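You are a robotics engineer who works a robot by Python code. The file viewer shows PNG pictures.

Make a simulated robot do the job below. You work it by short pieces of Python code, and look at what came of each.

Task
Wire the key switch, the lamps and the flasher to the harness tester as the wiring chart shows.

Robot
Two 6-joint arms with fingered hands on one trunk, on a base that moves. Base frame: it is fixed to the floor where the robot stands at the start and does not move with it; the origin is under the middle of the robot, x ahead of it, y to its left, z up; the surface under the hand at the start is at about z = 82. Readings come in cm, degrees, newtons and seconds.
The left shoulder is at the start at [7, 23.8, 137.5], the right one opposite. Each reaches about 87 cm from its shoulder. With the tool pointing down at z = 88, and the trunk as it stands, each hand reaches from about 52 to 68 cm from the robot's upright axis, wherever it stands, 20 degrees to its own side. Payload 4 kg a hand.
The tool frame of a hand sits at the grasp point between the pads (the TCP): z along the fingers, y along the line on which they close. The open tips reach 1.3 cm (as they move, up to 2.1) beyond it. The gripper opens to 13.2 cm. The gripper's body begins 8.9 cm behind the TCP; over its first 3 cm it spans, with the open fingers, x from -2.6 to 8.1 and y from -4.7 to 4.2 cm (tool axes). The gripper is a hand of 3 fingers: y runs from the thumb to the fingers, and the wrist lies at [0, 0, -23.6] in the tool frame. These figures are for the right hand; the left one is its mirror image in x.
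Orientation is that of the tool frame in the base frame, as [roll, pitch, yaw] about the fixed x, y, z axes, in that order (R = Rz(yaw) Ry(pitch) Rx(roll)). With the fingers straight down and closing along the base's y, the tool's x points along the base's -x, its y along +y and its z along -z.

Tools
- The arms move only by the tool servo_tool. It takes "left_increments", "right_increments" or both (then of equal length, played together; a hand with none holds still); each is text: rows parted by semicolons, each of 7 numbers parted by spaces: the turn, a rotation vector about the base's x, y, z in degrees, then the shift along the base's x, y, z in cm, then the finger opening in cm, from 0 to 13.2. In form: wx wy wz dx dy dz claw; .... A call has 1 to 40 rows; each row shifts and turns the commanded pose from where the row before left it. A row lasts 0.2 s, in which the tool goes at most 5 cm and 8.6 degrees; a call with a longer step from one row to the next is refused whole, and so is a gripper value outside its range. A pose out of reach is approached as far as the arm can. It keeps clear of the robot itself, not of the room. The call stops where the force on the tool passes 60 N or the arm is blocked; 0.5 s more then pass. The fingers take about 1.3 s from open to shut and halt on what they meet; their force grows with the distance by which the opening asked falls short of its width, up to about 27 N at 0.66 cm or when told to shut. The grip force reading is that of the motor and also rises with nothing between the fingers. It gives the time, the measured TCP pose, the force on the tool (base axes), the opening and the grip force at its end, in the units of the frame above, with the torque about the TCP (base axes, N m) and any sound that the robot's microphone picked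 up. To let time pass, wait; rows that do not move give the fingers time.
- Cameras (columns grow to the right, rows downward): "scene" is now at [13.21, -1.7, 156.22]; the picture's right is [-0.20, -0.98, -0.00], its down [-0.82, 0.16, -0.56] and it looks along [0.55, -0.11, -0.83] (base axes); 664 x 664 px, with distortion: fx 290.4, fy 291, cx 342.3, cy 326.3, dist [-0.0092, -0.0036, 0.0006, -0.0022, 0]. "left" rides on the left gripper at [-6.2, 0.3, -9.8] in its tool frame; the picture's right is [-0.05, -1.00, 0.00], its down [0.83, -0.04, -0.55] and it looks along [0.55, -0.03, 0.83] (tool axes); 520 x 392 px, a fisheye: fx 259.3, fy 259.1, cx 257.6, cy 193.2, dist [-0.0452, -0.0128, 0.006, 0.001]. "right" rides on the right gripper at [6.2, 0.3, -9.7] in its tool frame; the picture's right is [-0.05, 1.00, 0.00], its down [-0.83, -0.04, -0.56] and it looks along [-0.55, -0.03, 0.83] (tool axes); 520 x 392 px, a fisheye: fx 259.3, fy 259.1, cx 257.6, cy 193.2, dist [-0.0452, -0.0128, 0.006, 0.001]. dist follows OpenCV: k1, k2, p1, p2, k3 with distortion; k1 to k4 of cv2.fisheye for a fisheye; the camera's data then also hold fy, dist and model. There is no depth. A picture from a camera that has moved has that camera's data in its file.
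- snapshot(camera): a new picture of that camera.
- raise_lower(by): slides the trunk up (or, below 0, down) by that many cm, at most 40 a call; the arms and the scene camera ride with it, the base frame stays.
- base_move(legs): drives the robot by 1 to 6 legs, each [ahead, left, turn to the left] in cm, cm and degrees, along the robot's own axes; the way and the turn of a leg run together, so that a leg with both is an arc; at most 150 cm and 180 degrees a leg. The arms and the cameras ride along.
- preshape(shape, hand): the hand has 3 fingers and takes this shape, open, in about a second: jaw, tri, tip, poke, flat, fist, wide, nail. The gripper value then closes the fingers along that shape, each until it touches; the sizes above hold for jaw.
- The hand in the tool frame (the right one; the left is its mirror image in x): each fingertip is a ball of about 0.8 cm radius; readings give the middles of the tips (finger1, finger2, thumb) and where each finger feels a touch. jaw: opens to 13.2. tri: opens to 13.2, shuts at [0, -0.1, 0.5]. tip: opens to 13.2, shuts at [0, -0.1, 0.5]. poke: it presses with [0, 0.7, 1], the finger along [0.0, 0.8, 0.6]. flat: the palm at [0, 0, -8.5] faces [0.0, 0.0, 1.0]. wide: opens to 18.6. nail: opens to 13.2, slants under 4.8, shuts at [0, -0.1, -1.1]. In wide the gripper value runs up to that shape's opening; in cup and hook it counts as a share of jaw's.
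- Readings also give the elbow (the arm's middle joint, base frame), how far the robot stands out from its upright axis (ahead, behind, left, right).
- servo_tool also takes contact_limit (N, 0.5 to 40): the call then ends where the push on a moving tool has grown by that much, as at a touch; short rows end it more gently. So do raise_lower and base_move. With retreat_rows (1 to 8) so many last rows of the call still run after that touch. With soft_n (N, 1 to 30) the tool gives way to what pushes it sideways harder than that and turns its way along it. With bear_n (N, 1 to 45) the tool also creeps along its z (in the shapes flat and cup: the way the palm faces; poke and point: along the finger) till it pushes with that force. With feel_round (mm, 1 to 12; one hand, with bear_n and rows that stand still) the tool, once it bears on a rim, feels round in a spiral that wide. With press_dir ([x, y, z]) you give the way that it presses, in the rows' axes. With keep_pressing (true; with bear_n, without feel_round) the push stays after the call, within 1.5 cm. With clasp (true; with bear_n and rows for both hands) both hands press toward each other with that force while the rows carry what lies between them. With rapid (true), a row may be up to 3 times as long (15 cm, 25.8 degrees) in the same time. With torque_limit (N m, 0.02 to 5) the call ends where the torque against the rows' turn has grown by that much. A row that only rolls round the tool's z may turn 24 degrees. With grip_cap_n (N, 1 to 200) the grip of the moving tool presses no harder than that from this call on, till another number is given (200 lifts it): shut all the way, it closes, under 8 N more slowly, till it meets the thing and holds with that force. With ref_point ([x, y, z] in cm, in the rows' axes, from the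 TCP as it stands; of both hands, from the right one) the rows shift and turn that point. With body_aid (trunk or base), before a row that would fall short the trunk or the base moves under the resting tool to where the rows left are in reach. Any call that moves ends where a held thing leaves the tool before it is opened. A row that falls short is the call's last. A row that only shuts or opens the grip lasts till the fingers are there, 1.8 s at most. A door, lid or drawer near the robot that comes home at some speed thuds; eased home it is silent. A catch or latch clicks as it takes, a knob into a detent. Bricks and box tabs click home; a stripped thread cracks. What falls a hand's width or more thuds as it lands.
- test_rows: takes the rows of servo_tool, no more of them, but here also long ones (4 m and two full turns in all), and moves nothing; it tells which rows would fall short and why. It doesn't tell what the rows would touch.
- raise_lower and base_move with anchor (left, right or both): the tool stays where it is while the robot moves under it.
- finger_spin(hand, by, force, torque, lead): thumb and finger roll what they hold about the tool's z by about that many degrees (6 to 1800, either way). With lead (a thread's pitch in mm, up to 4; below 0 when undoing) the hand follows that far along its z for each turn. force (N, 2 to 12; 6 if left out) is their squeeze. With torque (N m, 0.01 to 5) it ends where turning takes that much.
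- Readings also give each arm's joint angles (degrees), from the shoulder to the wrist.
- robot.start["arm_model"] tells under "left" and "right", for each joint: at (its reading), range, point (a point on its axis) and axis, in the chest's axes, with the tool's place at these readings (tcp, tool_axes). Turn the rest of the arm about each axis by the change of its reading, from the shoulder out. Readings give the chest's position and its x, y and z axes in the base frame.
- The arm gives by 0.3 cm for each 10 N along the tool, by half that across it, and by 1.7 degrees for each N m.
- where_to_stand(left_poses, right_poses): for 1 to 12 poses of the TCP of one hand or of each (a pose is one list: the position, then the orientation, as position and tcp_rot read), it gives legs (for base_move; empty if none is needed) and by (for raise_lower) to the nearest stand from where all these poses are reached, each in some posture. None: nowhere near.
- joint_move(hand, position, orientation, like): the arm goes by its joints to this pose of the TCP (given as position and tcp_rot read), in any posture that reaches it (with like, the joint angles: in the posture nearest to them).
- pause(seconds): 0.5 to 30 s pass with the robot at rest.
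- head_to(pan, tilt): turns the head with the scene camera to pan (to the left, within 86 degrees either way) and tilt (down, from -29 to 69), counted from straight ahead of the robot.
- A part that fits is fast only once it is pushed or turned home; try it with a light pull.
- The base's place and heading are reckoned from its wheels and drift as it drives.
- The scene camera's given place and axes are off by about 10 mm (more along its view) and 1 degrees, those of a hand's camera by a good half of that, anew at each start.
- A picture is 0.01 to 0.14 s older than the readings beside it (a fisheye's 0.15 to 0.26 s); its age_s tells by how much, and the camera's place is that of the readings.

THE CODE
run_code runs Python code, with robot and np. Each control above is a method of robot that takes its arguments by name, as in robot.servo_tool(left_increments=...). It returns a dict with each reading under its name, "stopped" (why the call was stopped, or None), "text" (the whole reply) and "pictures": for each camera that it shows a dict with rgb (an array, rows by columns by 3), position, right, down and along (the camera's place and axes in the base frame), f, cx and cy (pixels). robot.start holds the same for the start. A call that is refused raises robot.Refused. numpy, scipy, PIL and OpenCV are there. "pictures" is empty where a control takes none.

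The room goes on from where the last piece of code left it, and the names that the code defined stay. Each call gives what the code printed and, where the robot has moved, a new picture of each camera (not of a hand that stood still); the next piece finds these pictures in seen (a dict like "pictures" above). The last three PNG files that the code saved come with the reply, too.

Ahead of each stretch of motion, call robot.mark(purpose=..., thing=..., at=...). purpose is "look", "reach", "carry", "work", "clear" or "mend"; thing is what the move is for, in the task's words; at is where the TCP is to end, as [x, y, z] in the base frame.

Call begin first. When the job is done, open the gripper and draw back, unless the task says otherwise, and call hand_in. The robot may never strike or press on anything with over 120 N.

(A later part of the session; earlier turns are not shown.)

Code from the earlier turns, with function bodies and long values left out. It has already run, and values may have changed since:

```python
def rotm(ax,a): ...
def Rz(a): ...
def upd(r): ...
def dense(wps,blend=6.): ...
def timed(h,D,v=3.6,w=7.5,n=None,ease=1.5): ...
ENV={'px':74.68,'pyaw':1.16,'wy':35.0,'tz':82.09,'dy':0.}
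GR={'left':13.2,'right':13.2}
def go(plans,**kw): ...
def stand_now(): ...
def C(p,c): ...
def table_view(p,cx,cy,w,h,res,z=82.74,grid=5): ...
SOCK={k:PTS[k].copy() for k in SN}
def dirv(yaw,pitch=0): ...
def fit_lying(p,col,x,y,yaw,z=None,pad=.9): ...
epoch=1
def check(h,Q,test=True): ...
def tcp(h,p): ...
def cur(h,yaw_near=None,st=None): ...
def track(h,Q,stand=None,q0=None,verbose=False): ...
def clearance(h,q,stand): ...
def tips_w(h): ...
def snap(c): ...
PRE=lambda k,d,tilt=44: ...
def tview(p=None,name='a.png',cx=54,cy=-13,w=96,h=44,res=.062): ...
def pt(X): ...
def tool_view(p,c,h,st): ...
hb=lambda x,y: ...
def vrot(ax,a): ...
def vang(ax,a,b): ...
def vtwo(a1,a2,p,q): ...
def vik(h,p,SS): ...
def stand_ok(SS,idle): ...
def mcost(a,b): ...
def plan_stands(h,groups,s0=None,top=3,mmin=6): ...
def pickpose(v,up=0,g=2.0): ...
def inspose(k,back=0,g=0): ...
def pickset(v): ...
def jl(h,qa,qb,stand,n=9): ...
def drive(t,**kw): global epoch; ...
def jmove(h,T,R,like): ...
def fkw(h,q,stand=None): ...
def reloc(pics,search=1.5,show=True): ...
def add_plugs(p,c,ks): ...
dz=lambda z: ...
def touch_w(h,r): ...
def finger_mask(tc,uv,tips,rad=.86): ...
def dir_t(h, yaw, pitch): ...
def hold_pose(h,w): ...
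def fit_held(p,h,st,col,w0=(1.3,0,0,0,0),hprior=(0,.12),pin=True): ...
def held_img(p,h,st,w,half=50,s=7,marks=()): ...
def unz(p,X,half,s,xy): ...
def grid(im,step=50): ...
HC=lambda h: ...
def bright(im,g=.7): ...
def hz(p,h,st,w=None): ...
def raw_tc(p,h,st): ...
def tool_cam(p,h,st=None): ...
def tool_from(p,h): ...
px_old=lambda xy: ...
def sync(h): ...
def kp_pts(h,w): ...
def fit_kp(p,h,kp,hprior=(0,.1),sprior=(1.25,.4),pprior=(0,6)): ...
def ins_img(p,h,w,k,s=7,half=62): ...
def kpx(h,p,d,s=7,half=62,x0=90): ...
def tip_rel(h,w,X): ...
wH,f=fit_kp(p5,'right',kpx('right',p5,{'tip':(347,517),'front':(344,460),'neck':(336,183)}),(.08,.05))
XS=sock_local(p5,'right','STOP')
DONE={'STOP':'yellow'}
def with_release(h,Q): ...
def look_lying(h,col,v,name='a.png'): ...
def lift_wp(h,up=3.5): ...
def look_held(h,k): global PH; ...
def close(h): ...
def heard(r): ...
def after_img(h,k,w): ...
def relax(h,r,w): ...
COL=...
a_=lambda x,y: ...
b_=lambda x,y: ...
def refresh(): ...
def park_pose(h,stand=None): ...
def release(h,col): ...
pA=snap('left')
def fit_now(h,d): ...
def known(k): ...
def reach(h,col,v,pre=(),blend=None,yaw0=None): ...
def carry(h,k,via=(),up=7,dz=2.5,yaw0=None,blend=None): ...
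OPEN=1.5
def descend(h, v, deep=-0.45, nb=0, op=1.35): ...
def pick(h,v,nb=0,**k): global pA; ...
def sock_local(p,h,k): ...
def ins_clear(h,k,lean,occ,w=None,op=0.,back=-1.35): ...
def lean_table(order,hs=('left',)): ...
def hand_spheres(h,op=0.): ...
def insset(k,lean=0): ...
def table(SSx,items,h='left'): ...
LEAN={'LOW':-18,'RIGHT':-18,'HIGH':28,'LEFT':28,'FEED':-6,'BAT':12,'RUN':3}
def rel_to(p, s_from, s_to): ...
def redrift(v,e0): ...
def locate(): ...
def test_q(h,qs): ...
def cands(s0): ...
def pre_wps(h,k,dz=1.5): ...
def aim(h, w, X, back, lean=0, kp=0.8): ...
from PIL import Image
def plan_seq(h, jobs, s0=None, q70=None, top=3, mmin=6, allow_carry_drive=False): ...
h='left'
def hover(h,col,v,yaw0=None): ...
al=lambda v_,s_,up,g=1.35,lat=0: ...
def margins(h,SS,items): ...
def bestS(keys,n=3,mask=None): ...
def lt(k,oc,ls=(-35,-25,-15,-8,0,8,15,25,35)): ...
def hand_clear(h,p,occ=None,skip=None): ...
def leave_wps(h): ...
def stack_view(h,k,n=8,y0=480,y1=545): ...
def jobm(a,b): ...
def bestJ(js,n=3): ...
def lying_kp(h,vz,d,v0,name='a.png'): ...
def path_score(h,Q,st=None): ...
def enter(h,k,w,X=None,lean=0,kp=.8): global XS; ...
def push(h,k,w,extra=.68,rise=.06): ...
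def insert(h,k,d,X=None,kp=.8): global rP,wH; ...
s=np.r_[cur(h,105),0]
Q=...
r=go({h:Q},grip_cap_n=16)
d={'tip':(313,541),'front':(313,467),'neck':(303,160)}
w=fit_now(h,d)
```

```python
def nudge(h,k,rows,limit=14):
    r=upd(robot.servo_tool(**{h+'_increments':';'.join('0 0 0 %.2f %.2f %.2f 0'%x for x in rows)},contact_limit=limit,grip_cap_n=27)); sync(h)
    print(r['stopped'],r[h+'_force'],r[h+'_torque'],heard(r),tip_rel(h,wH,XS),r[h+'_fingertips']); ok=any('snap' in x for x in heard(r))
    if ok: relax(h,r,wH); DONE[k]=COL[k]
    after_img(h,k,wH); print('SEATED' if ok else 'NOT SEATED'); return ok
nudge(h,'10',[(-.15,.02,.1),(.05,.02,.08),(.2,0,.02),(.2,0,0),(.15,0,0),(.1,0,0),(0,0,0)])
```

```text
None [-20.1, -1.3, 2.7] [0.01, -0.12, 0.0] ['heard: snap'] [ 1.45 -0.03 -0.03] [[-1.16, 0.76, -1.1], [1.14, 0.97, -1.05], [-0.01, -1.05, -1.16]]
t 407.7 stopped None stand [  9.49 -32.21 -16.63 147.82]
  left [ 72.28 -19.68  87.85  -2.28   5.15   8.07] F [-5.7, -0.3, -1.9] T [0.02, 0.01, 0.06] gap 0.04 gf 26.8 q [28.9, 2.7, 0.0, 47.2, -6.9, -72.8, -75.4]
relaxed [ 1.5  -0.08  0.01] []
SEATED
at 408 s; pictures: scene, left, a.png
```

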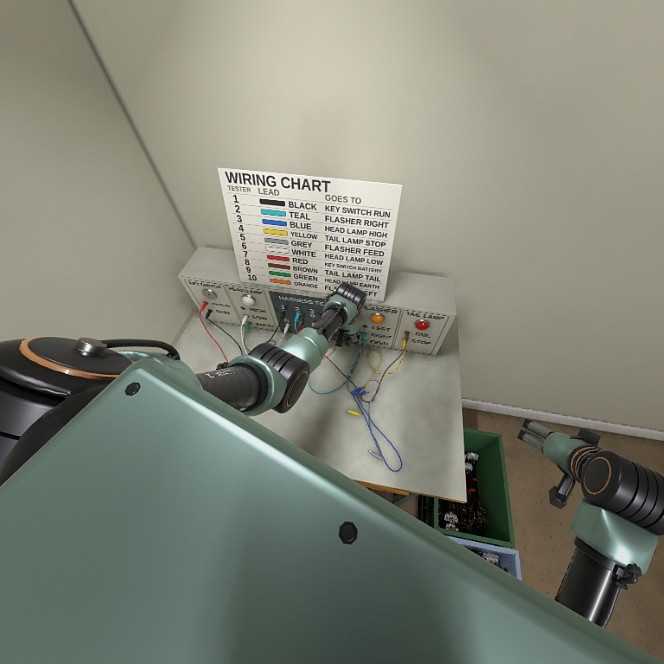

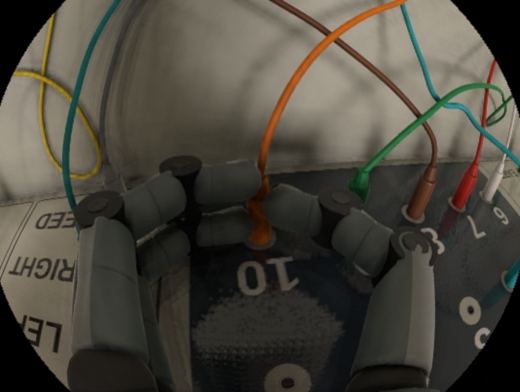

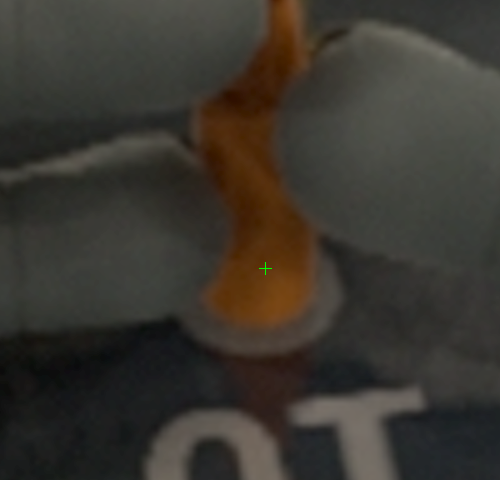

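```python
robot.mark(purpose='clear',thing='orange lead',at=tcp(h,leave_wps(h)[-1]).tolist())
GR[h]=1.45; r=upd(robot.servo_tool(left_increments='0 0 0 0 0 0 1.45')); print(r['left_fingertips'],r['left_force'],heard(r)); pr=sync(h)
s=np.r_[cur(h,0),1.45]; lv=[np.r_[x[:6],1.45] for x in leave_wps(h)]
vo=np.array([43.5,21,112.]); g=pickpose(vo,6,OPEN)
robot.mark(purpose='reach',thing='orange lead',at=tcp(h,pickpose(vo)).tolist())
Q=timed(h,dense([s]+lv+[[54,0,92,60,9.5,0,OPEN],g+[1,-2,.8,-5,0,0,0],g],[1.5,4,8,2]),v=3.6); print([hand_clear(h,p_,skip='10') for p_ in Q[:4]],path_score(h,Q)); assert path_score(h,Q)>6 and check(h,Q)
go({h:Q}); p=sync(h)
im,f=table_view(C(p,'left'),44,19,20,22,.025,z=ENV['tz']+.5); Image.fromarray(bright(im)).save('a.png')
```

```text
[[-1.17, 1.52, -1.09], [1.21, 1.61, -1.12], [0.06, -1.69, -1.21]] [-0.3, -0.2, 0.7] []
[(0.38, 'RIGHT'), (1.01, 'RIGHT'), (2.64, 'RIGHT'), (5.38, 'RIGHT')] 18.694176389821756
left {'margin': 12.4, 'clear': (-0.1, 'hand/panel'), 'jump': 15, 'q': [-42, 61, 0, 84, 55, -51, 39], 'n': 19}
t 413.9 stopped None stand [  9.46 -31.86 -16.62 147.85]
  left [ 43.63  20.11  88.67 112.23   9.9    0.2 ] F [0.5, 0.3, 0.9] T [-0.02, -0.02, 0.01] gap 1.47 gf 0.1 q [-43.1, 62.1, 0.0, 85.4, 55.3, -50.9, 40.3]
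at 414 s; pictures: scene, left, a.png
```

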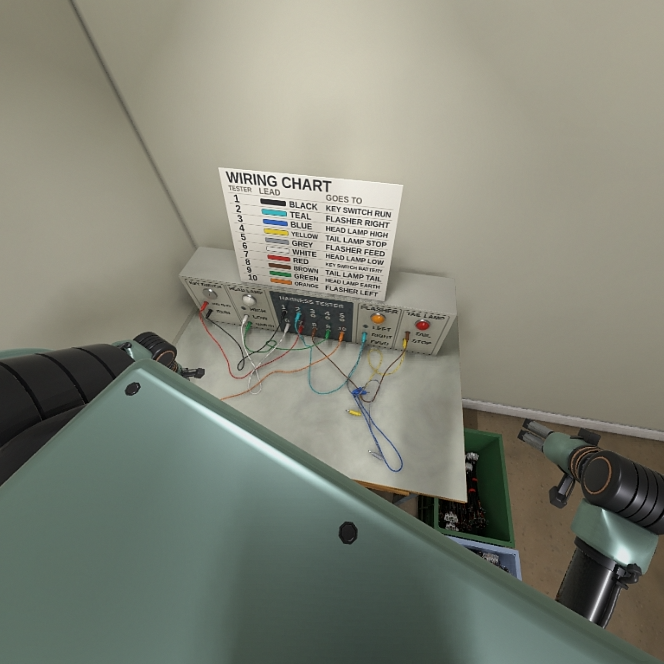

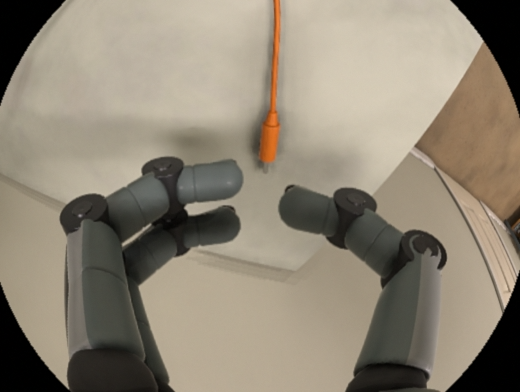

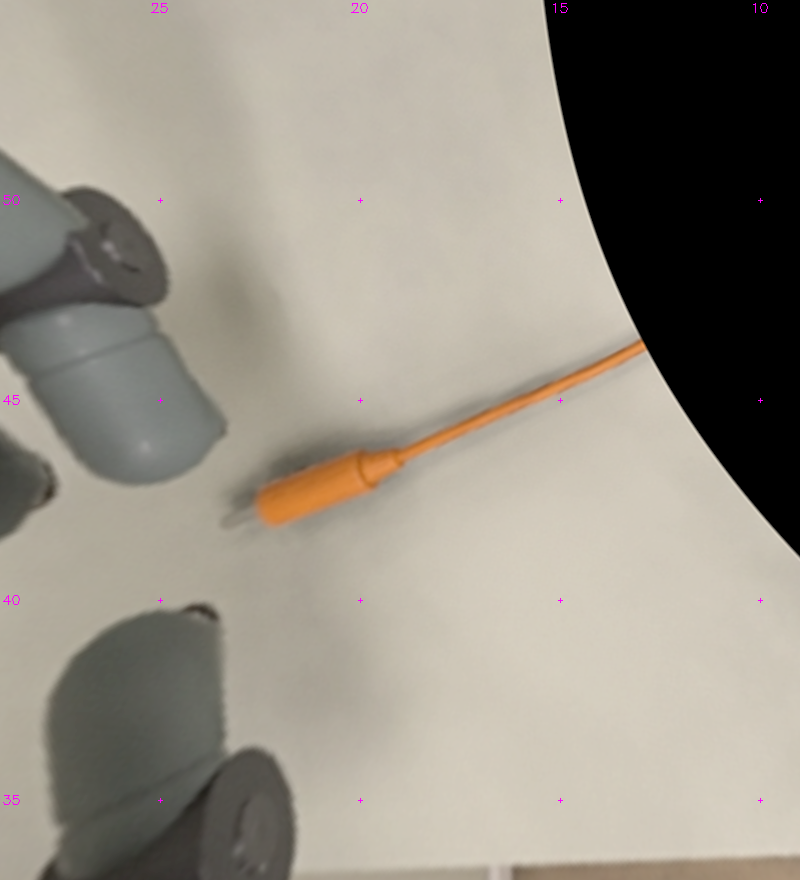

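```python
vo,q=fit_lying(C(p,h),'orange',42.8,21,111); print(vo,q)
items2=['LEFT','HIGH','3','4','5',('blueC',np.array([57.5,-28,-70.])),('blueS',np.array([47,-34.,60.])),('blueU',np.array([42,-41.,45.])),('blue0',np.array([50,-18,30.])),('yellow',np.array([51,-28.7,87.])),('grey',np.array([41,-36.5,72.]))]
g_=np.meshgrid(np.arange(-8,12,1.),np.arange(-38,-18,1.),np.arange(-55,-29,2.5),[143,145.5,147.8],indexing='ij'); SS=np.stack([a.ravel() for a in g_],1); SS=SS[stand_ok(SS,'right')]
M=margins(h,SS,items2); allk=list(M)
bestS(allk,4); print(); bestS([k for k in allk if k!='blueU'],4); print(); bestS([k for k in allk if k!='HIGH'],3)
```

```text
[ 42.79  21.05 111.31] 0.9706113802973879
[-3.0, -29.0, -50.0, 147.8] min 8 {'LEFT': 8, 'HIGH': 8, '3': 23, '4': 29, '5': 29, 'blueC': 33, 'blueS': 23, 'blueU': 11, 'blue0': 31, 'yellow': 23, 'grey': 19}
[-4.0, -30.0, -47.5, 145.5] min 8 {'LEFT': 8, 'HIGH': 7, '3': 27, '4': 29, '5': 29, 'blueC': 35, 'blueS': 19, 'blueU': 10, 'blue0': 32, 'yellow': 20, 'grey': 16}
[-2.0, -30.0, -47.5, 147.8] min 7 {'LEFT': 10, 'HIGH': 11, '3': 29, '4': 30, '5': 30, 'blueC': 34, 'blueS': 22, 'blueU': 6, 'blue0': 32, 'yellow': 22, 'grey': 14}
[-4.0, -29.0, -47.5, 145.5] min 7 {'LEFT': 6, 'HIGH': 7, '3': 28, '4': 29, '5': 29, 'blueC': 35, 'blueS': 18, 'blueU': 9, 'blue0': 34, 'yellow': 19, 'grey': 16}

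[-2.0, -30.0, -47.5, 147.8] min 11 {'LEFT': 10, 'HIGH': 11, '3': 29, '4': 30, '5': 30, 'blueC': 34, 'blueS': 22, 'blueU': 6, 'blue0': 32, 'yellow': 22, 'grey': 14}
[-3.0, -30.0, -45.0, 145.5] min 9 {'LEFT': 9, 'HIGH': 13, '3': 29, '4': 30, '5': 30, 'blueC': 36, 'blueS': 18, 'blueU': 3, 'blue0': 35, 'yellow': 18, 'grey': 12}
[-2.0, -29.0, -47.5, 147.8] min 9 {'LEFT': 9, 'HIGH': 12, '3': 30, '4': 31, '5': 30, 'blueC': 34, 'blueS': 22, 'blueU': 5, 'blue0': 34, 'yellow': 22, 'grey': 13}
[-3.0, -29.0, -50.0, 147.8] min 8 {'LEFT': 8, 'HIGH': 8, '3': 23, '4': 29, '5': 29, 'blueC': 33, 'blueS': 23, 'blueU': 11, 'blue0': 31, 'yellow': 23, 'grey': 19}

[-3.0, -30.0, -50.0, 147.8] min 10 {'LEFT': 10, 'HIGH': 6, '3': 17, '4': 29, '5': 29, 'blueC': 33, 'blueS': 23, 'blueU': 13, 'blue0': 29, 'yellow': 24, 'grey': 20}
[-4.0, -30.0, -47.5, 145.5] min 9 {'LEFT': 8, 'HIGH': 7, '3': 27, '4': 29, '5': 29, 'blueC': 35, 'blueS': 19, 'blueU': 10, 'blue0': 32, 'yellow': 20, 'grey': 16}
[-3.0, -29.0, -50.0, 147.8] min 8 {'LEFT': 8, 'HIGH': 8, '3': 23, '4': 29, '5': 29, 'blueC': 33, 'blueS': 23, 'blueU': 11, 'blue0': 31, 'yellow': 23, 'grey': 19}
at 414 s; pictures: none, as the robot has not moved
```

```python
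v=hover(h,'orange',vo)
assert np.abs(v-vo)[:2].max()<.5 and abs(v[2]-vo[2])<4
pick(h,v)
Image.fromarray(bright(pA['rgb'][110:300,130:400])).resize((1080,760),Image.LANCZOS).save('b.png')
ST=(-1.0,-30,-46.5,147.8); s0=stand_now()
g=rel_to([59.5,-19,95,8,9.5,14,0],ST,s0); print(g)
s=np.r_[cur(h,111),0]
Q=timed(h,dense([s,s+[1.2,-1.6,5,0,0,0,0],g],[3.5]),v=3.2); t=track(h,Q); print(path_score(h,Q),t)
for f in np.linspace(0,1,5):
    st=np.array(s0)+(np.array(ST)-np.array(s0))*f; print(np.round(st,1),np.round(rel_to(g,s0,st)[:4],1),clearance(h,np.array(t['q'],float),st))
```

```text
left {'margin': 25.2, 'clear': (5.6, 'fin/table'), 'jump': 5, 'q': [-35, 52, 0, 78, 49, -53, 32], 'n': 3}
t 415.5 stopped None stand [  9.46 -31.86 -16.62 147.85]
  left [ 43.2   19.97  85.19 110.88   9.4   -0.1 ] F [-0.5, 0.3, 0.8] T [0.0, -0.02, 0.01] gap 1.47 gf 0.0 q [-36.0, 53.0, 0.0, 78.6, 50.0, -52.2, 32.2]
plug [ 42.72  21.04 110.88] q 0.98 moved [-0.08 -0.01 -0.43]
t 417.4 stopped None stand [  9.31 -32.03 -16.62 147.83]
  left [ 43.34  19.98  82.35 110.77   9.4   -0.2 ] F [0.2, 2.1, 8.1] T [-0.12, -0.11, 0.04] gap 1.42 gf 0.0 q [-29.5, 46.8, 0.0, 70.6, 46.4, -51.8, 26.0]
  off [ 0.04  0.07 -0.23  0.04 -0.09 -0.16] tips z [82.79 83.03 82.97] touch [[44.93, 18.84, 82.17], None, [42.58, 19.21, 82.1]]
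  closed [[-1.13, 0.92, -1.21], [1.17, 0.97, -1.06], [0.02, -1.16, -1.21]] F [1.9, 1.5, 6.8] gf 7.9 [[45.11, 19.0, 82.14], [43.57, 20.97, 82.89], [43.06, 19.65, 82.79]]
[56.31  7.64 95.02 37.87  9.5  14.    0.  ]
26.27548617510483 {'margin': 26.3, 'clear': (3.7, 'fin/table'), 'jump': 8, 'q': [-13, 42, 0, 96, 26, -89, -32], 'n': 13}
[  9.3 -32.  -16.6 147.8] [56.3  7.6 95.  37.9] (np.float64(12.96142362366343), 'fin/panel')
[  6.7 -31.5 -24.1 147.8] [58.5  1.7 95.  30.4] (np.float64(11.541026290498936), 'fin/panel')
[  4.2 -31.  -31.6 147.8] [59.8 -4.8 95.  22.9] (np.float64(11.062775536444585), 'fin/panel')
[  1.6 -30.5 -39.  147.8] [ 60.1 -11.7  95.   15.5] (np.float64(11.578325518026), 'fin/panel')
[ -1.  -30.  -46.5 147.8] [ 59.5 -19.   95.    8. ] (np.float64(13.122473138557178), 'fin/panel')
at 418 s; pictures: scene, left, a.png, b.png
```

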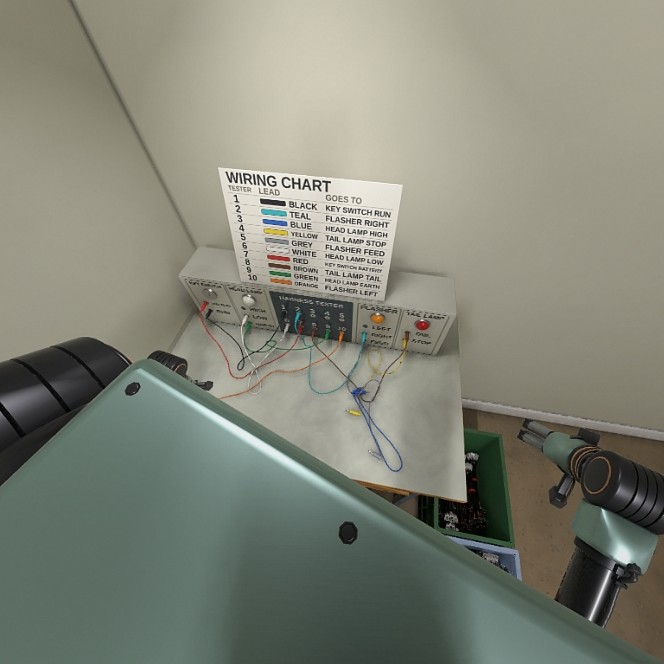

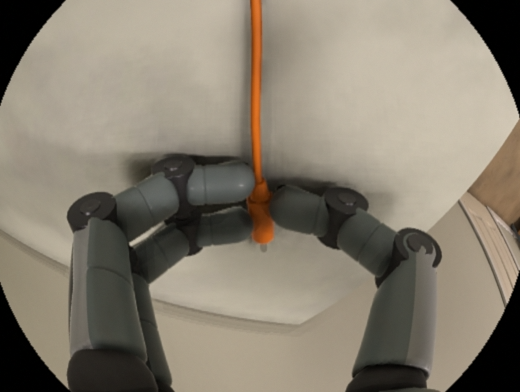

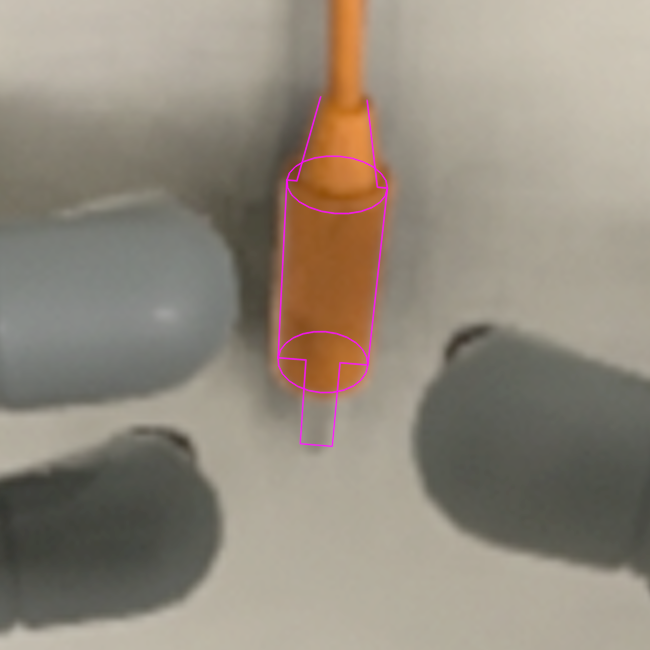

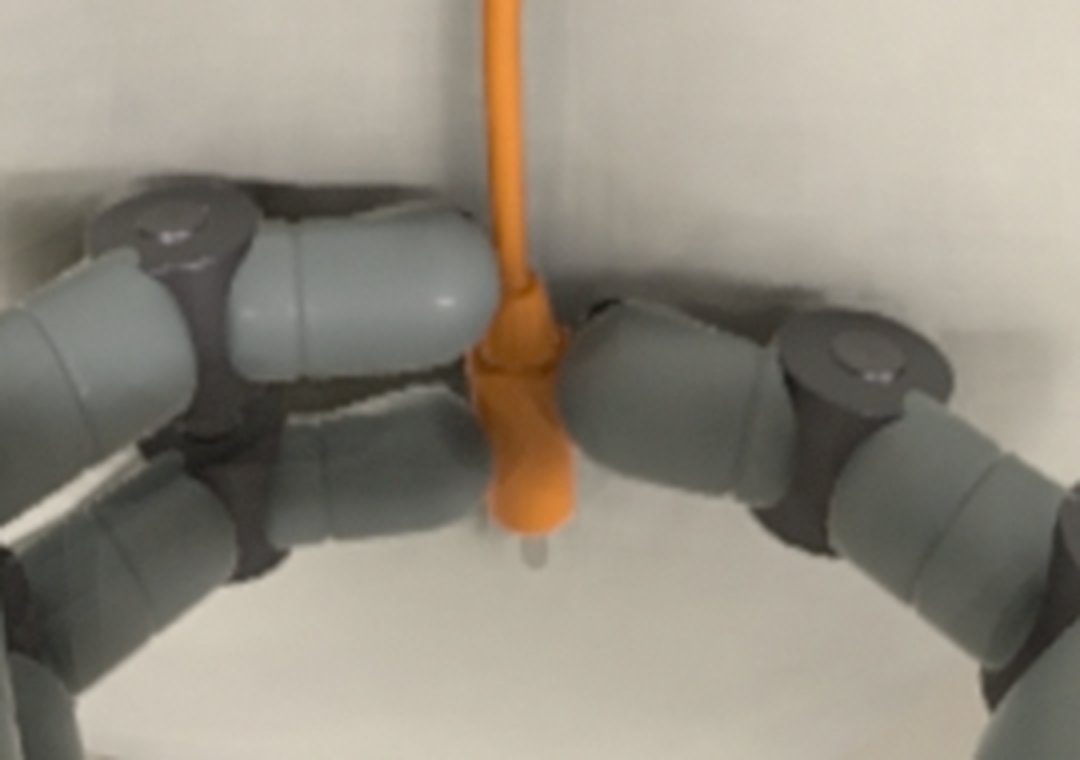

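```python
robot.mark(purpose='carry',thing='orange lead',at=tcp(h,inspose('LEFT')).tolist())
assert check(h,Q); r=go({h:Q},grip_cap_n=16); print(r[h+'_fingertips'],r.get(h+'_touch'))
pscene=snap('scene'); e_s=epoch; tview(pscene,name='b.png',cx=52,cy=-32,w=36,h=42,res=.04)
drive(ST); r=upd(robot.head_to(pan=46,tilt=58)); p=locate(); print(r[h+'_fingertips'],cur(h,0)); p=sync(h)
Image.fromarray(bright(np.array(Image.fromarray(p['rgb']).resize((1300,980),Image.LANCZOS)))).save('a.png')
```

```text
left {'margin': 26.3, 'clear': (3.7, 'fin/table'), 'jump': 8, 'q': [-13, 42, 0, 96, 26, -89, -32], 'n': 13}
t 421.5 stopped None stand [  9.47 -32.02 -16.62 147.83]
  left [56.38  7.38 94.7  37.64  9.71 14.4 ] F [0.5, -0.1, 0.8] T [0.02, 0.02, 0.01] gap 0.28 gf 11.2 q [-13.0, 41.9, 0.0, 95.9, 25.4, -88.5, -31.6]
[[-1.21, 0.92, -1.1], [1.12, 0.83, -0.99], [0.02, -1.11, -1.15]] [[-1.06, 0.38, -0.9], [0.98, 0.41, -0.7], [0.13, -0.49, -0.65]]
drive None [ -0.67 -29.92 -46.43 147.66] [-0.24, -30.61, -46.4]
reloc n 4 drift [-0.17 -0.94  0.2 ] change [-0.12 -1.27  0.68] rms 1.0
[[-1.21, 0.92, -1.1], [1.12, 0.83, -0.99], [0.02, -1.11, -1.15]] [ 59.75 -19.09  94.77   7.82   9.58  13.91]
at 425 s; pictures: scene, right, left, b.png, a.png
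```

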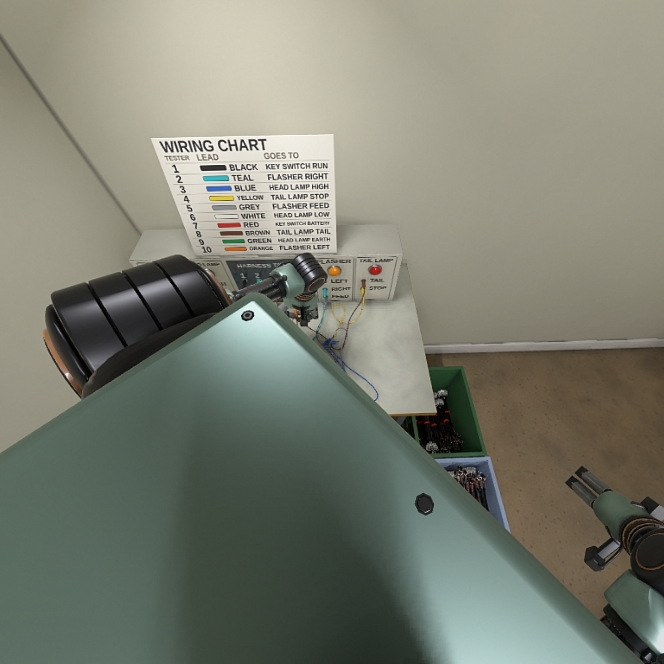

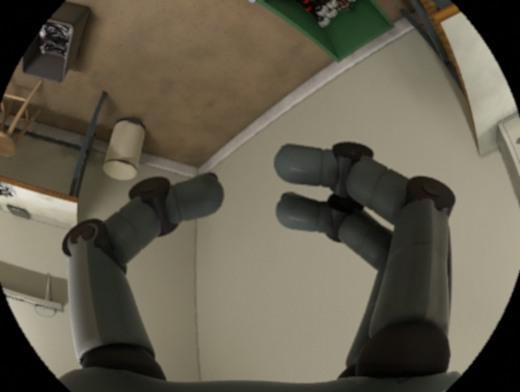

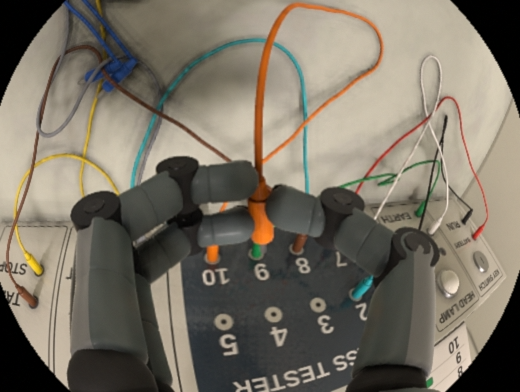

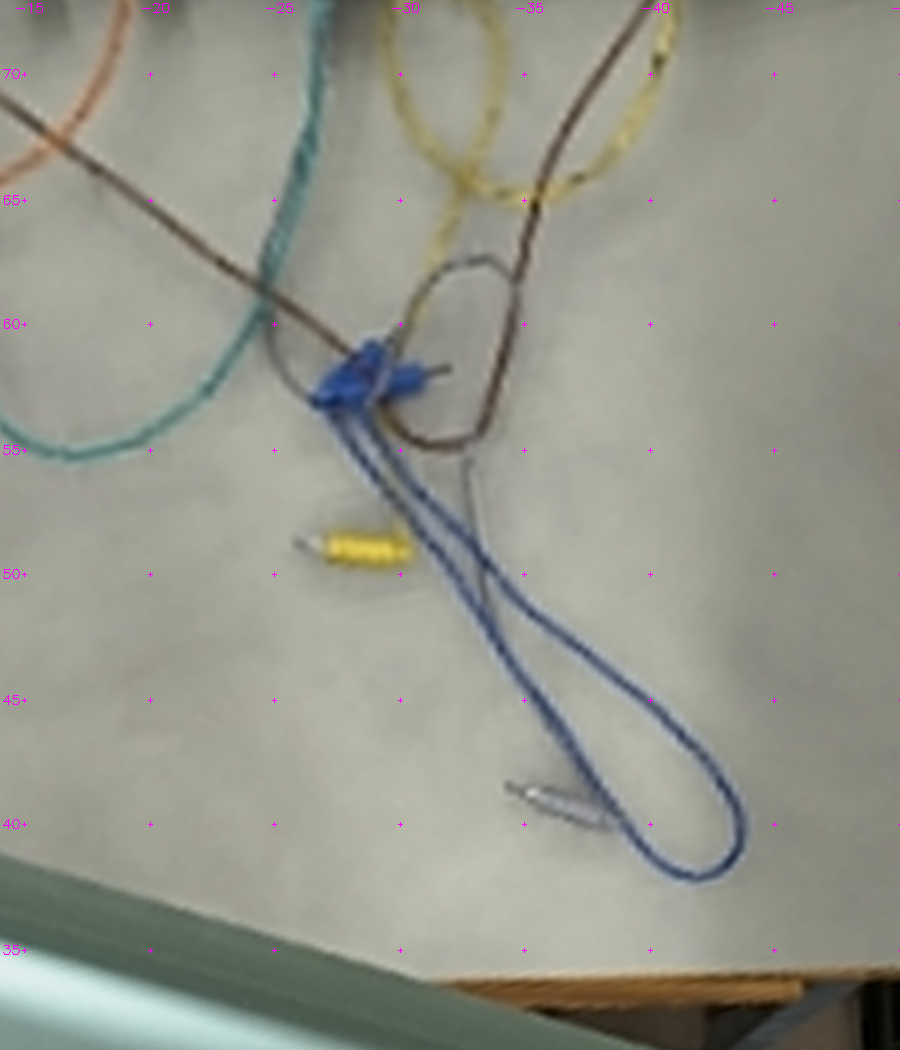

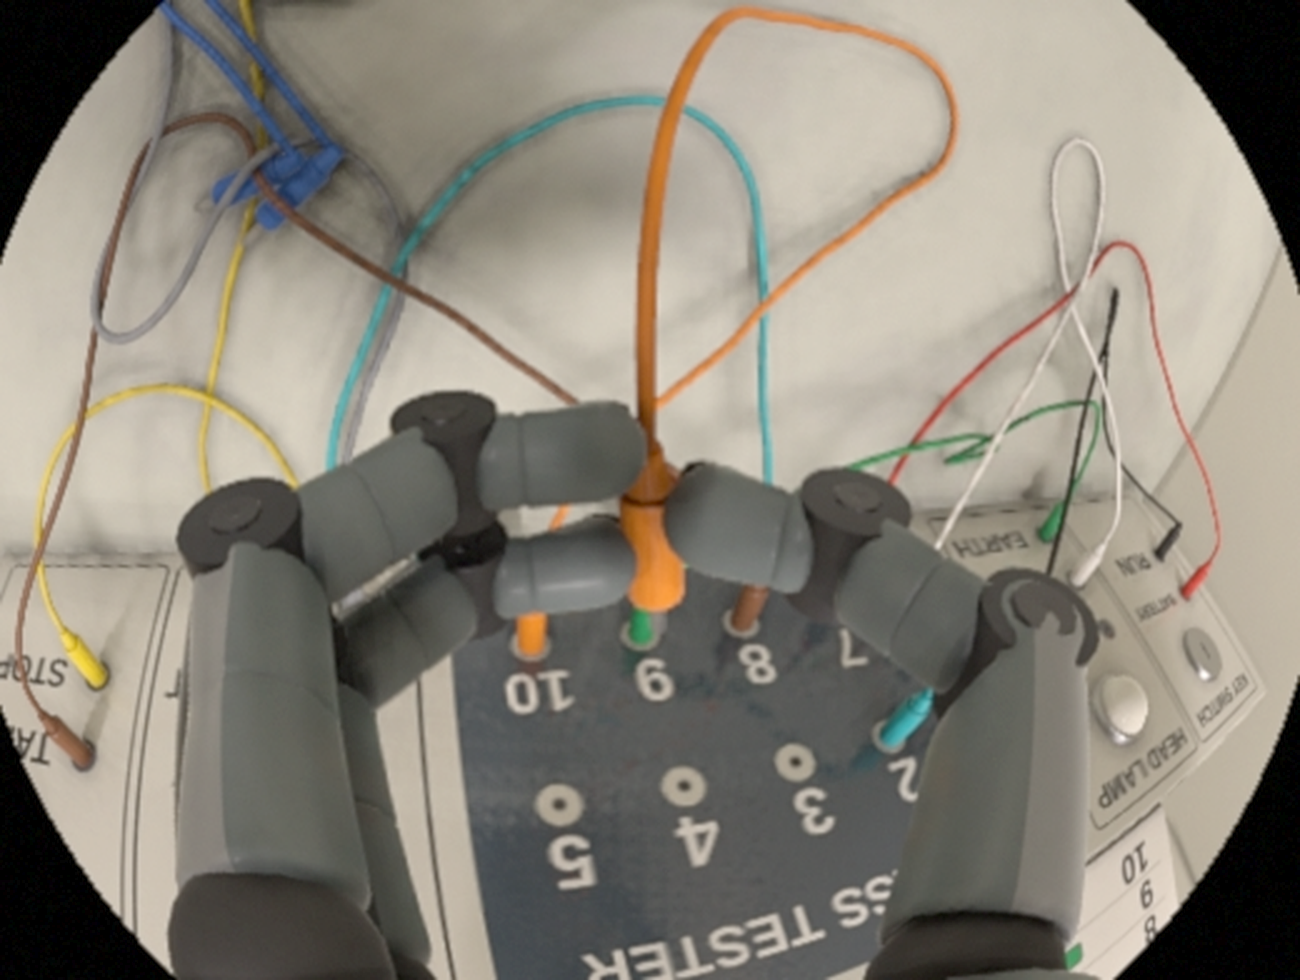

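```python
s=np.r_[cur(h,0),0]
Q=timed(h,dense([s]+pre_wps(h,'LEFT',1.0),[4]),v=2.8); print(path_score(h,Q),[hand_clear(h,p_) for p_ in Q[-3:]]); assert check(h,Q)
r=go({h:Q},grip_cap_n=16); print(r[h+'_fingertips'],r.get(h+'_touch'),heard(r)); look_held(h,'LEFT'); stack_view(h,'LEFT')
```

```text
19.347343543697633 [(5.55, 'RIGHT'), (3.83, 'RIGHT'), (3.39, 'RIGHT')]
left {'margin': 19.9, 'clear': (3.8, 'palm-/panel'), 'jump': 11, 'q': [23, 22, 0, 56, -7, -89, -59], 'n': 7}
t 427.2 stopped None stand [ -0.65 -29.97 -46.43 147.66]
  left [ 69.09 -26.81  93.33  -3.48   6.9   27.73] F [-1.2, -0.6, 0.2] T [0.02, -0.01, -0.01] gap 0.19 gf 11.5 q [21.1, 22.2, 0.0, 58.3, -6.5, -90.2, -58.4]
[[-1.21, 0.92, -1.1], [1.12, 0.83, -0.99], [0.02, -1.11, -1.15]] [[-0.92, 0.29, -0.86], [0.94, 0.43, -0.58], [0.18, -0.53, -0.75]] []
at 427 s; pictures: scene, left, a.png
```

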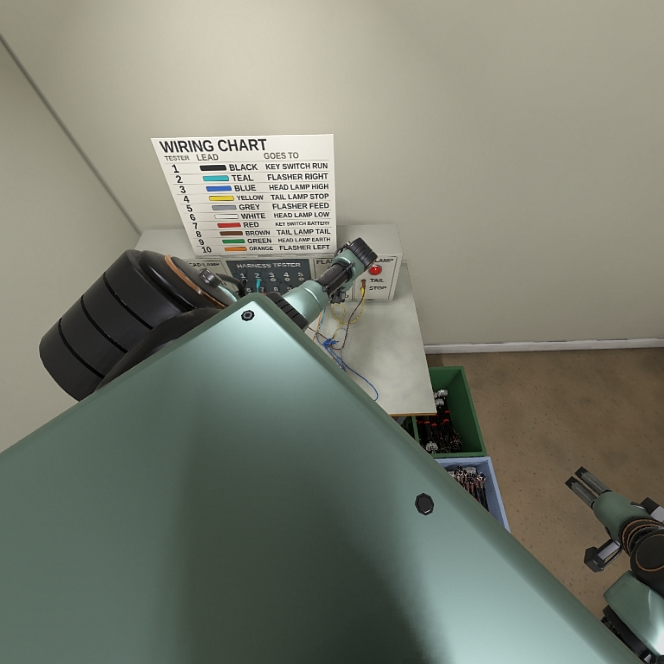

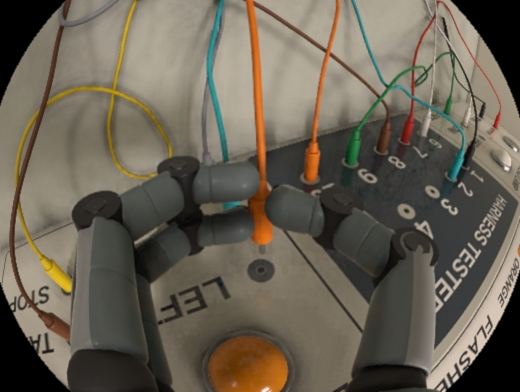

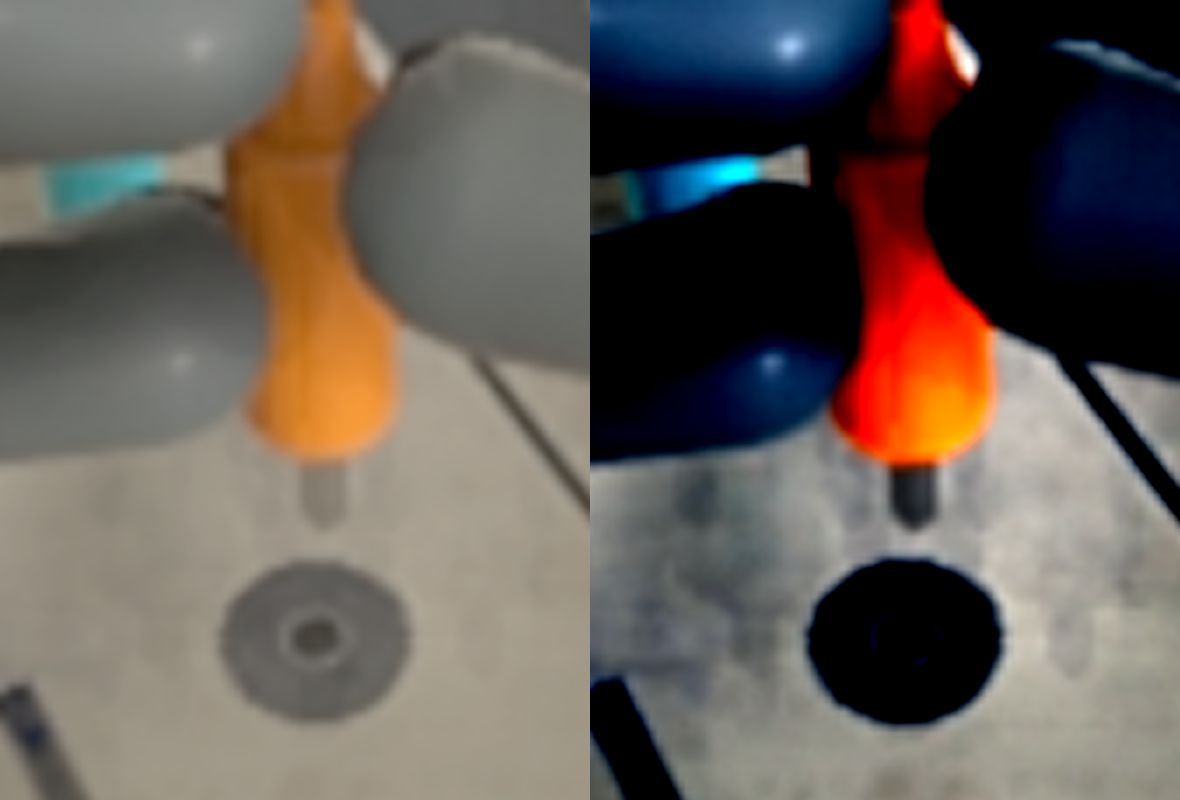

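```python
d={'tip':(325,531),'front':(321,461),'neck':(302,156)}
w=fit_now(h,d); S0=np.array([stand_now()])
for kp_ in(.8,.4):
  for L in(24,28,32,36):
    a0=aim(h,w,SOCK['LEFT'],-1.35,L,kp=kp_); b=aim(h,w,SOCK['LEFT']+[.2,0,0],-2.25,L,kp=kp_); print(kp_,L,np.round(a0[3:6],1),hand_clear(h,a0),hand_clear(h,np.r_[a0[:6],1.6]),vik(h,b,S0),clearance(h,vik(h,aim(h,w,SOCK['LEFT'],-1.35,L,kp=kp_),S0)[1][0],stand_now()))
```

```text
hold [ 1.06 -0.09  0.11  5.55  4.13] res [ 0.25 -0.11 -0.37  0.09  0.3   0.02 -0.01 -0.32  0.69  0.56]
0.8 24 [-5.   3.7 23.9] (0.37, 'lamp') (0.43, 'lamp') (array([11.38]), array([[ 33.75,  24.74,   0.  ,  38.26,  -2.84, -81.98, -64.49]])) (np.float64(0.24985549479057756), 'palm-/panel')
0.8 28 [-5.2  3.3 27.9] (0.65, 'lamp') (0.69, 'lamp') (array([6.63]), array([[ 37.67,  22.93,   0.  ,  31.47,  -8.74, -80.94, -63.5 ]])) (np.float64(0.24994708978522073), 'palm-/panel')
0.8 32 [-5.5  2.7 31.8] (0.64, 'lamp') (0.64, 'lamp') (array([-1.8]), array([[ 44.19,  21.13,   0.  ,  19.42, -15.47, -77.36, -61.44]])) (np.float64(0.24993680428096088), 'palm-/panel')
0.8 36 [-5.8  2.2 35.8] (0.63, 'lamp') (0.63, 'lamp') (array([-99.]), array([[nan, nan, nan, nan, nan, nan, nan]])) (np.float64(0.22135355429336023), 'hand/panel')
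0.4 24 [-5.   5.4 23.9] (0.47, 'lamp') (0.52, 'lamp') (array([13.78]), array([[ 31.48,  24.8 ,   0.  ,  41.68,  -2.87, -81.89, -63.89]])) (np.float64(0.5158946789623089), 'palm-/panel')
0.4 28 [-5.2  4.9 27.9] (0.74, 'lamp') (0.78, 'lamp') (array([9.7]), array([[ 34.92,  22.99,   0.  ,  35.85,  -8.6 , -81.37, -63.12]])) (np.float64(0.5158465584833865), 'palm-/panel')
0.4 32 [-5.5  4.4 31.8] (0.73, 'lamp') (0.73, 'lamp') (array([3.77]), array([[ 39.56,  21.24,   0.  ,  27.38, -14.61, -79.58, -61.69]])) (np.float64(0.5159082042687659), 'palm-/panel')
0.4 36 [-5.8  3.8 35.8] (0.72, 'lamp') (0.72, 'lamp') (array([-99.]), array([[nan, nan, nan, nan, nan, nan, nan]])) (np.float64(0.516002608866839), 'palm-/panel')
at 427 s; pictures: none, as the robot has not moved
```

```python
LEAN['LEFT']=26
push.__defaults__=(.85,.06)
insert('left','LEFT',d,kp=.5)
```

```text
hold [ 1.06 -0.09  0.11  5.55  4.13] res [ 0.25 -0.11 -0.37  0.09  0.3   0.02 -0.01 -0.32  0.69  0.56]
panel shift [-0.07 -0.05  0.25] ['3', '4', 'LEFT'] rms 0.9
tip rel [-1.9   0.05  0.12]
t 429.0 stopped None stand [ -0.64 -30.16 -46.43 147.86]
  left [ 71.51 -26.83  93.38  -5.06   4.44  25.83] F [-2.3, -0.4, -1.2] T [-0.03, 0.0, -0.02] gap 0.22 gf 13.2 q [27.4, 23.6, 0.0, 48.5, -4.0, -86.4, -62.1]
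entered [ 0.42 -0.06  0.  ] []
t 430.6 stopped None stand [ -0.99 -30.04 -46.43 147.68]
  left [ 72.5  -26.74  93.22  -5.1    4.12  25.94] F [-15.6, 0.1, 0.6] T [-0.01, -0.03, 0.03] gap 0.13 gf 24.7 q [32.1, 23.6, 0.0, 40.3, -5.2, -83.1, -63.2]
pushed [ 1.51 -0.08 -0.17] ['heard: snap'] [[-1.21, 0.92, -1.1], [1.12, 0.83, -0.99], [0.07, -1.07, -1.21]]
t 431.2 stopped None stand [ -0.41 -30.08 -46.45 147.81]
  left [ 72.49 -26.73  93.23  -5.01   4.56  25.83] F [-3.4, -0.7, -0.4] T [0.01, 0.0, 0.05] gap 0.11 gf 24.7 q [30.0, 23.8, 0.0, 44.1, -4.6, -84.4, -62.7]
relaxed [ 1.42 -0.11 -0.18] []
SEATED
at 431 s; pictures: scene, left, a.png
```

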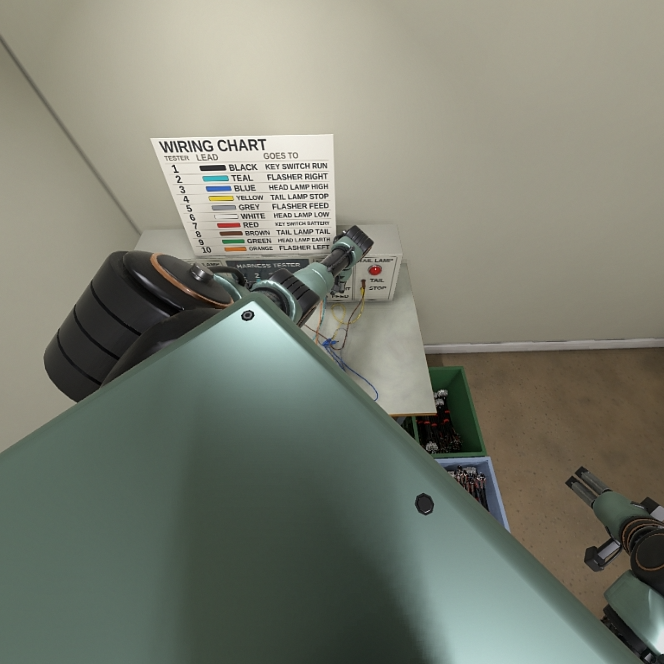

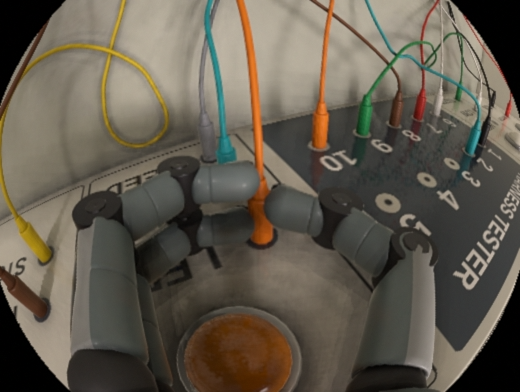

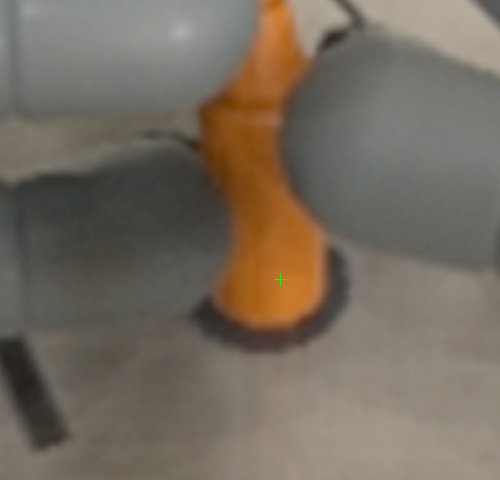

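```python
release(h,'orange')
c=np.r_[cur(h,0),OPEN+.2]; n_=dirv(ENV['pyaw']); u_=Rz(ENV['pyaw'])@rotm([1,0,0],np.radians(c[5]))@np.array([0,0,1.])
lv=[c+np.r_[-1.3*n_+1.3*u_,0,1.0,0,0],c+np.r_[-6.5*n_+1.8*u_,3,3,-6,0]]
g=np.r_[54.5,-29.5,89.5,25,9.5,0,OPEN]
robot.mark(purpose='reach',thing='blue lead',at=[57,-28,83])
Q=timed(h,dense([c]+lv+[g+[1,0,3,-5,0,3,0],g],[1.2,3,3]),v=3.2); print([hand_clear(h,p_,skip='LEFT') for p_ in Q[:4]],path_score(h,Q)); assert check(h,Q)
go({h:Q}); p=sync(h); pb1=p
im,f=table_view(C(p,'left'),56,-30,22,20,.02,z=ENV['tz']+.7); Image.fromarray(bright(im)).save('a.png')
Image.fromarray(bright(p['rgb'][0:260,110:430])).resize((1280,1040),Image.LANCZOS).save('b.png')
```

```text
released [[-1.17, 1.69, -1.13], [1.17, 1.73, -1.12], [0.0, -1.85, -1.19]] []
[(0.57, 'lamp'), (1.23, 'lamp'), (3.18, 'lamp'), (5.27, 'lamp')] 18.860292804757968
left {'margin': 20.7, 'clear': (0.7, 'palm-/panel'), 'jump': 14, 'q': [-10, 23, 0, 94, 14, -81, -16], 'n': 9}
t 435.2 stopped None stand [ -0.73 -30.14 -46.43 147.86]
  left [ 54.32 -29.41  89.6   24.97   9.5   -0.2 ] F [-0.1, -0.7, -0.1] T [-0.02, -0.01, 0.01] gap 1.63 gf 0.1 q [-10.7, 23.8, 0.0, 95.4, 14.3, -81.4, -15.2]
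at 435 s; pictures: scene, left, a.png, b.png
```

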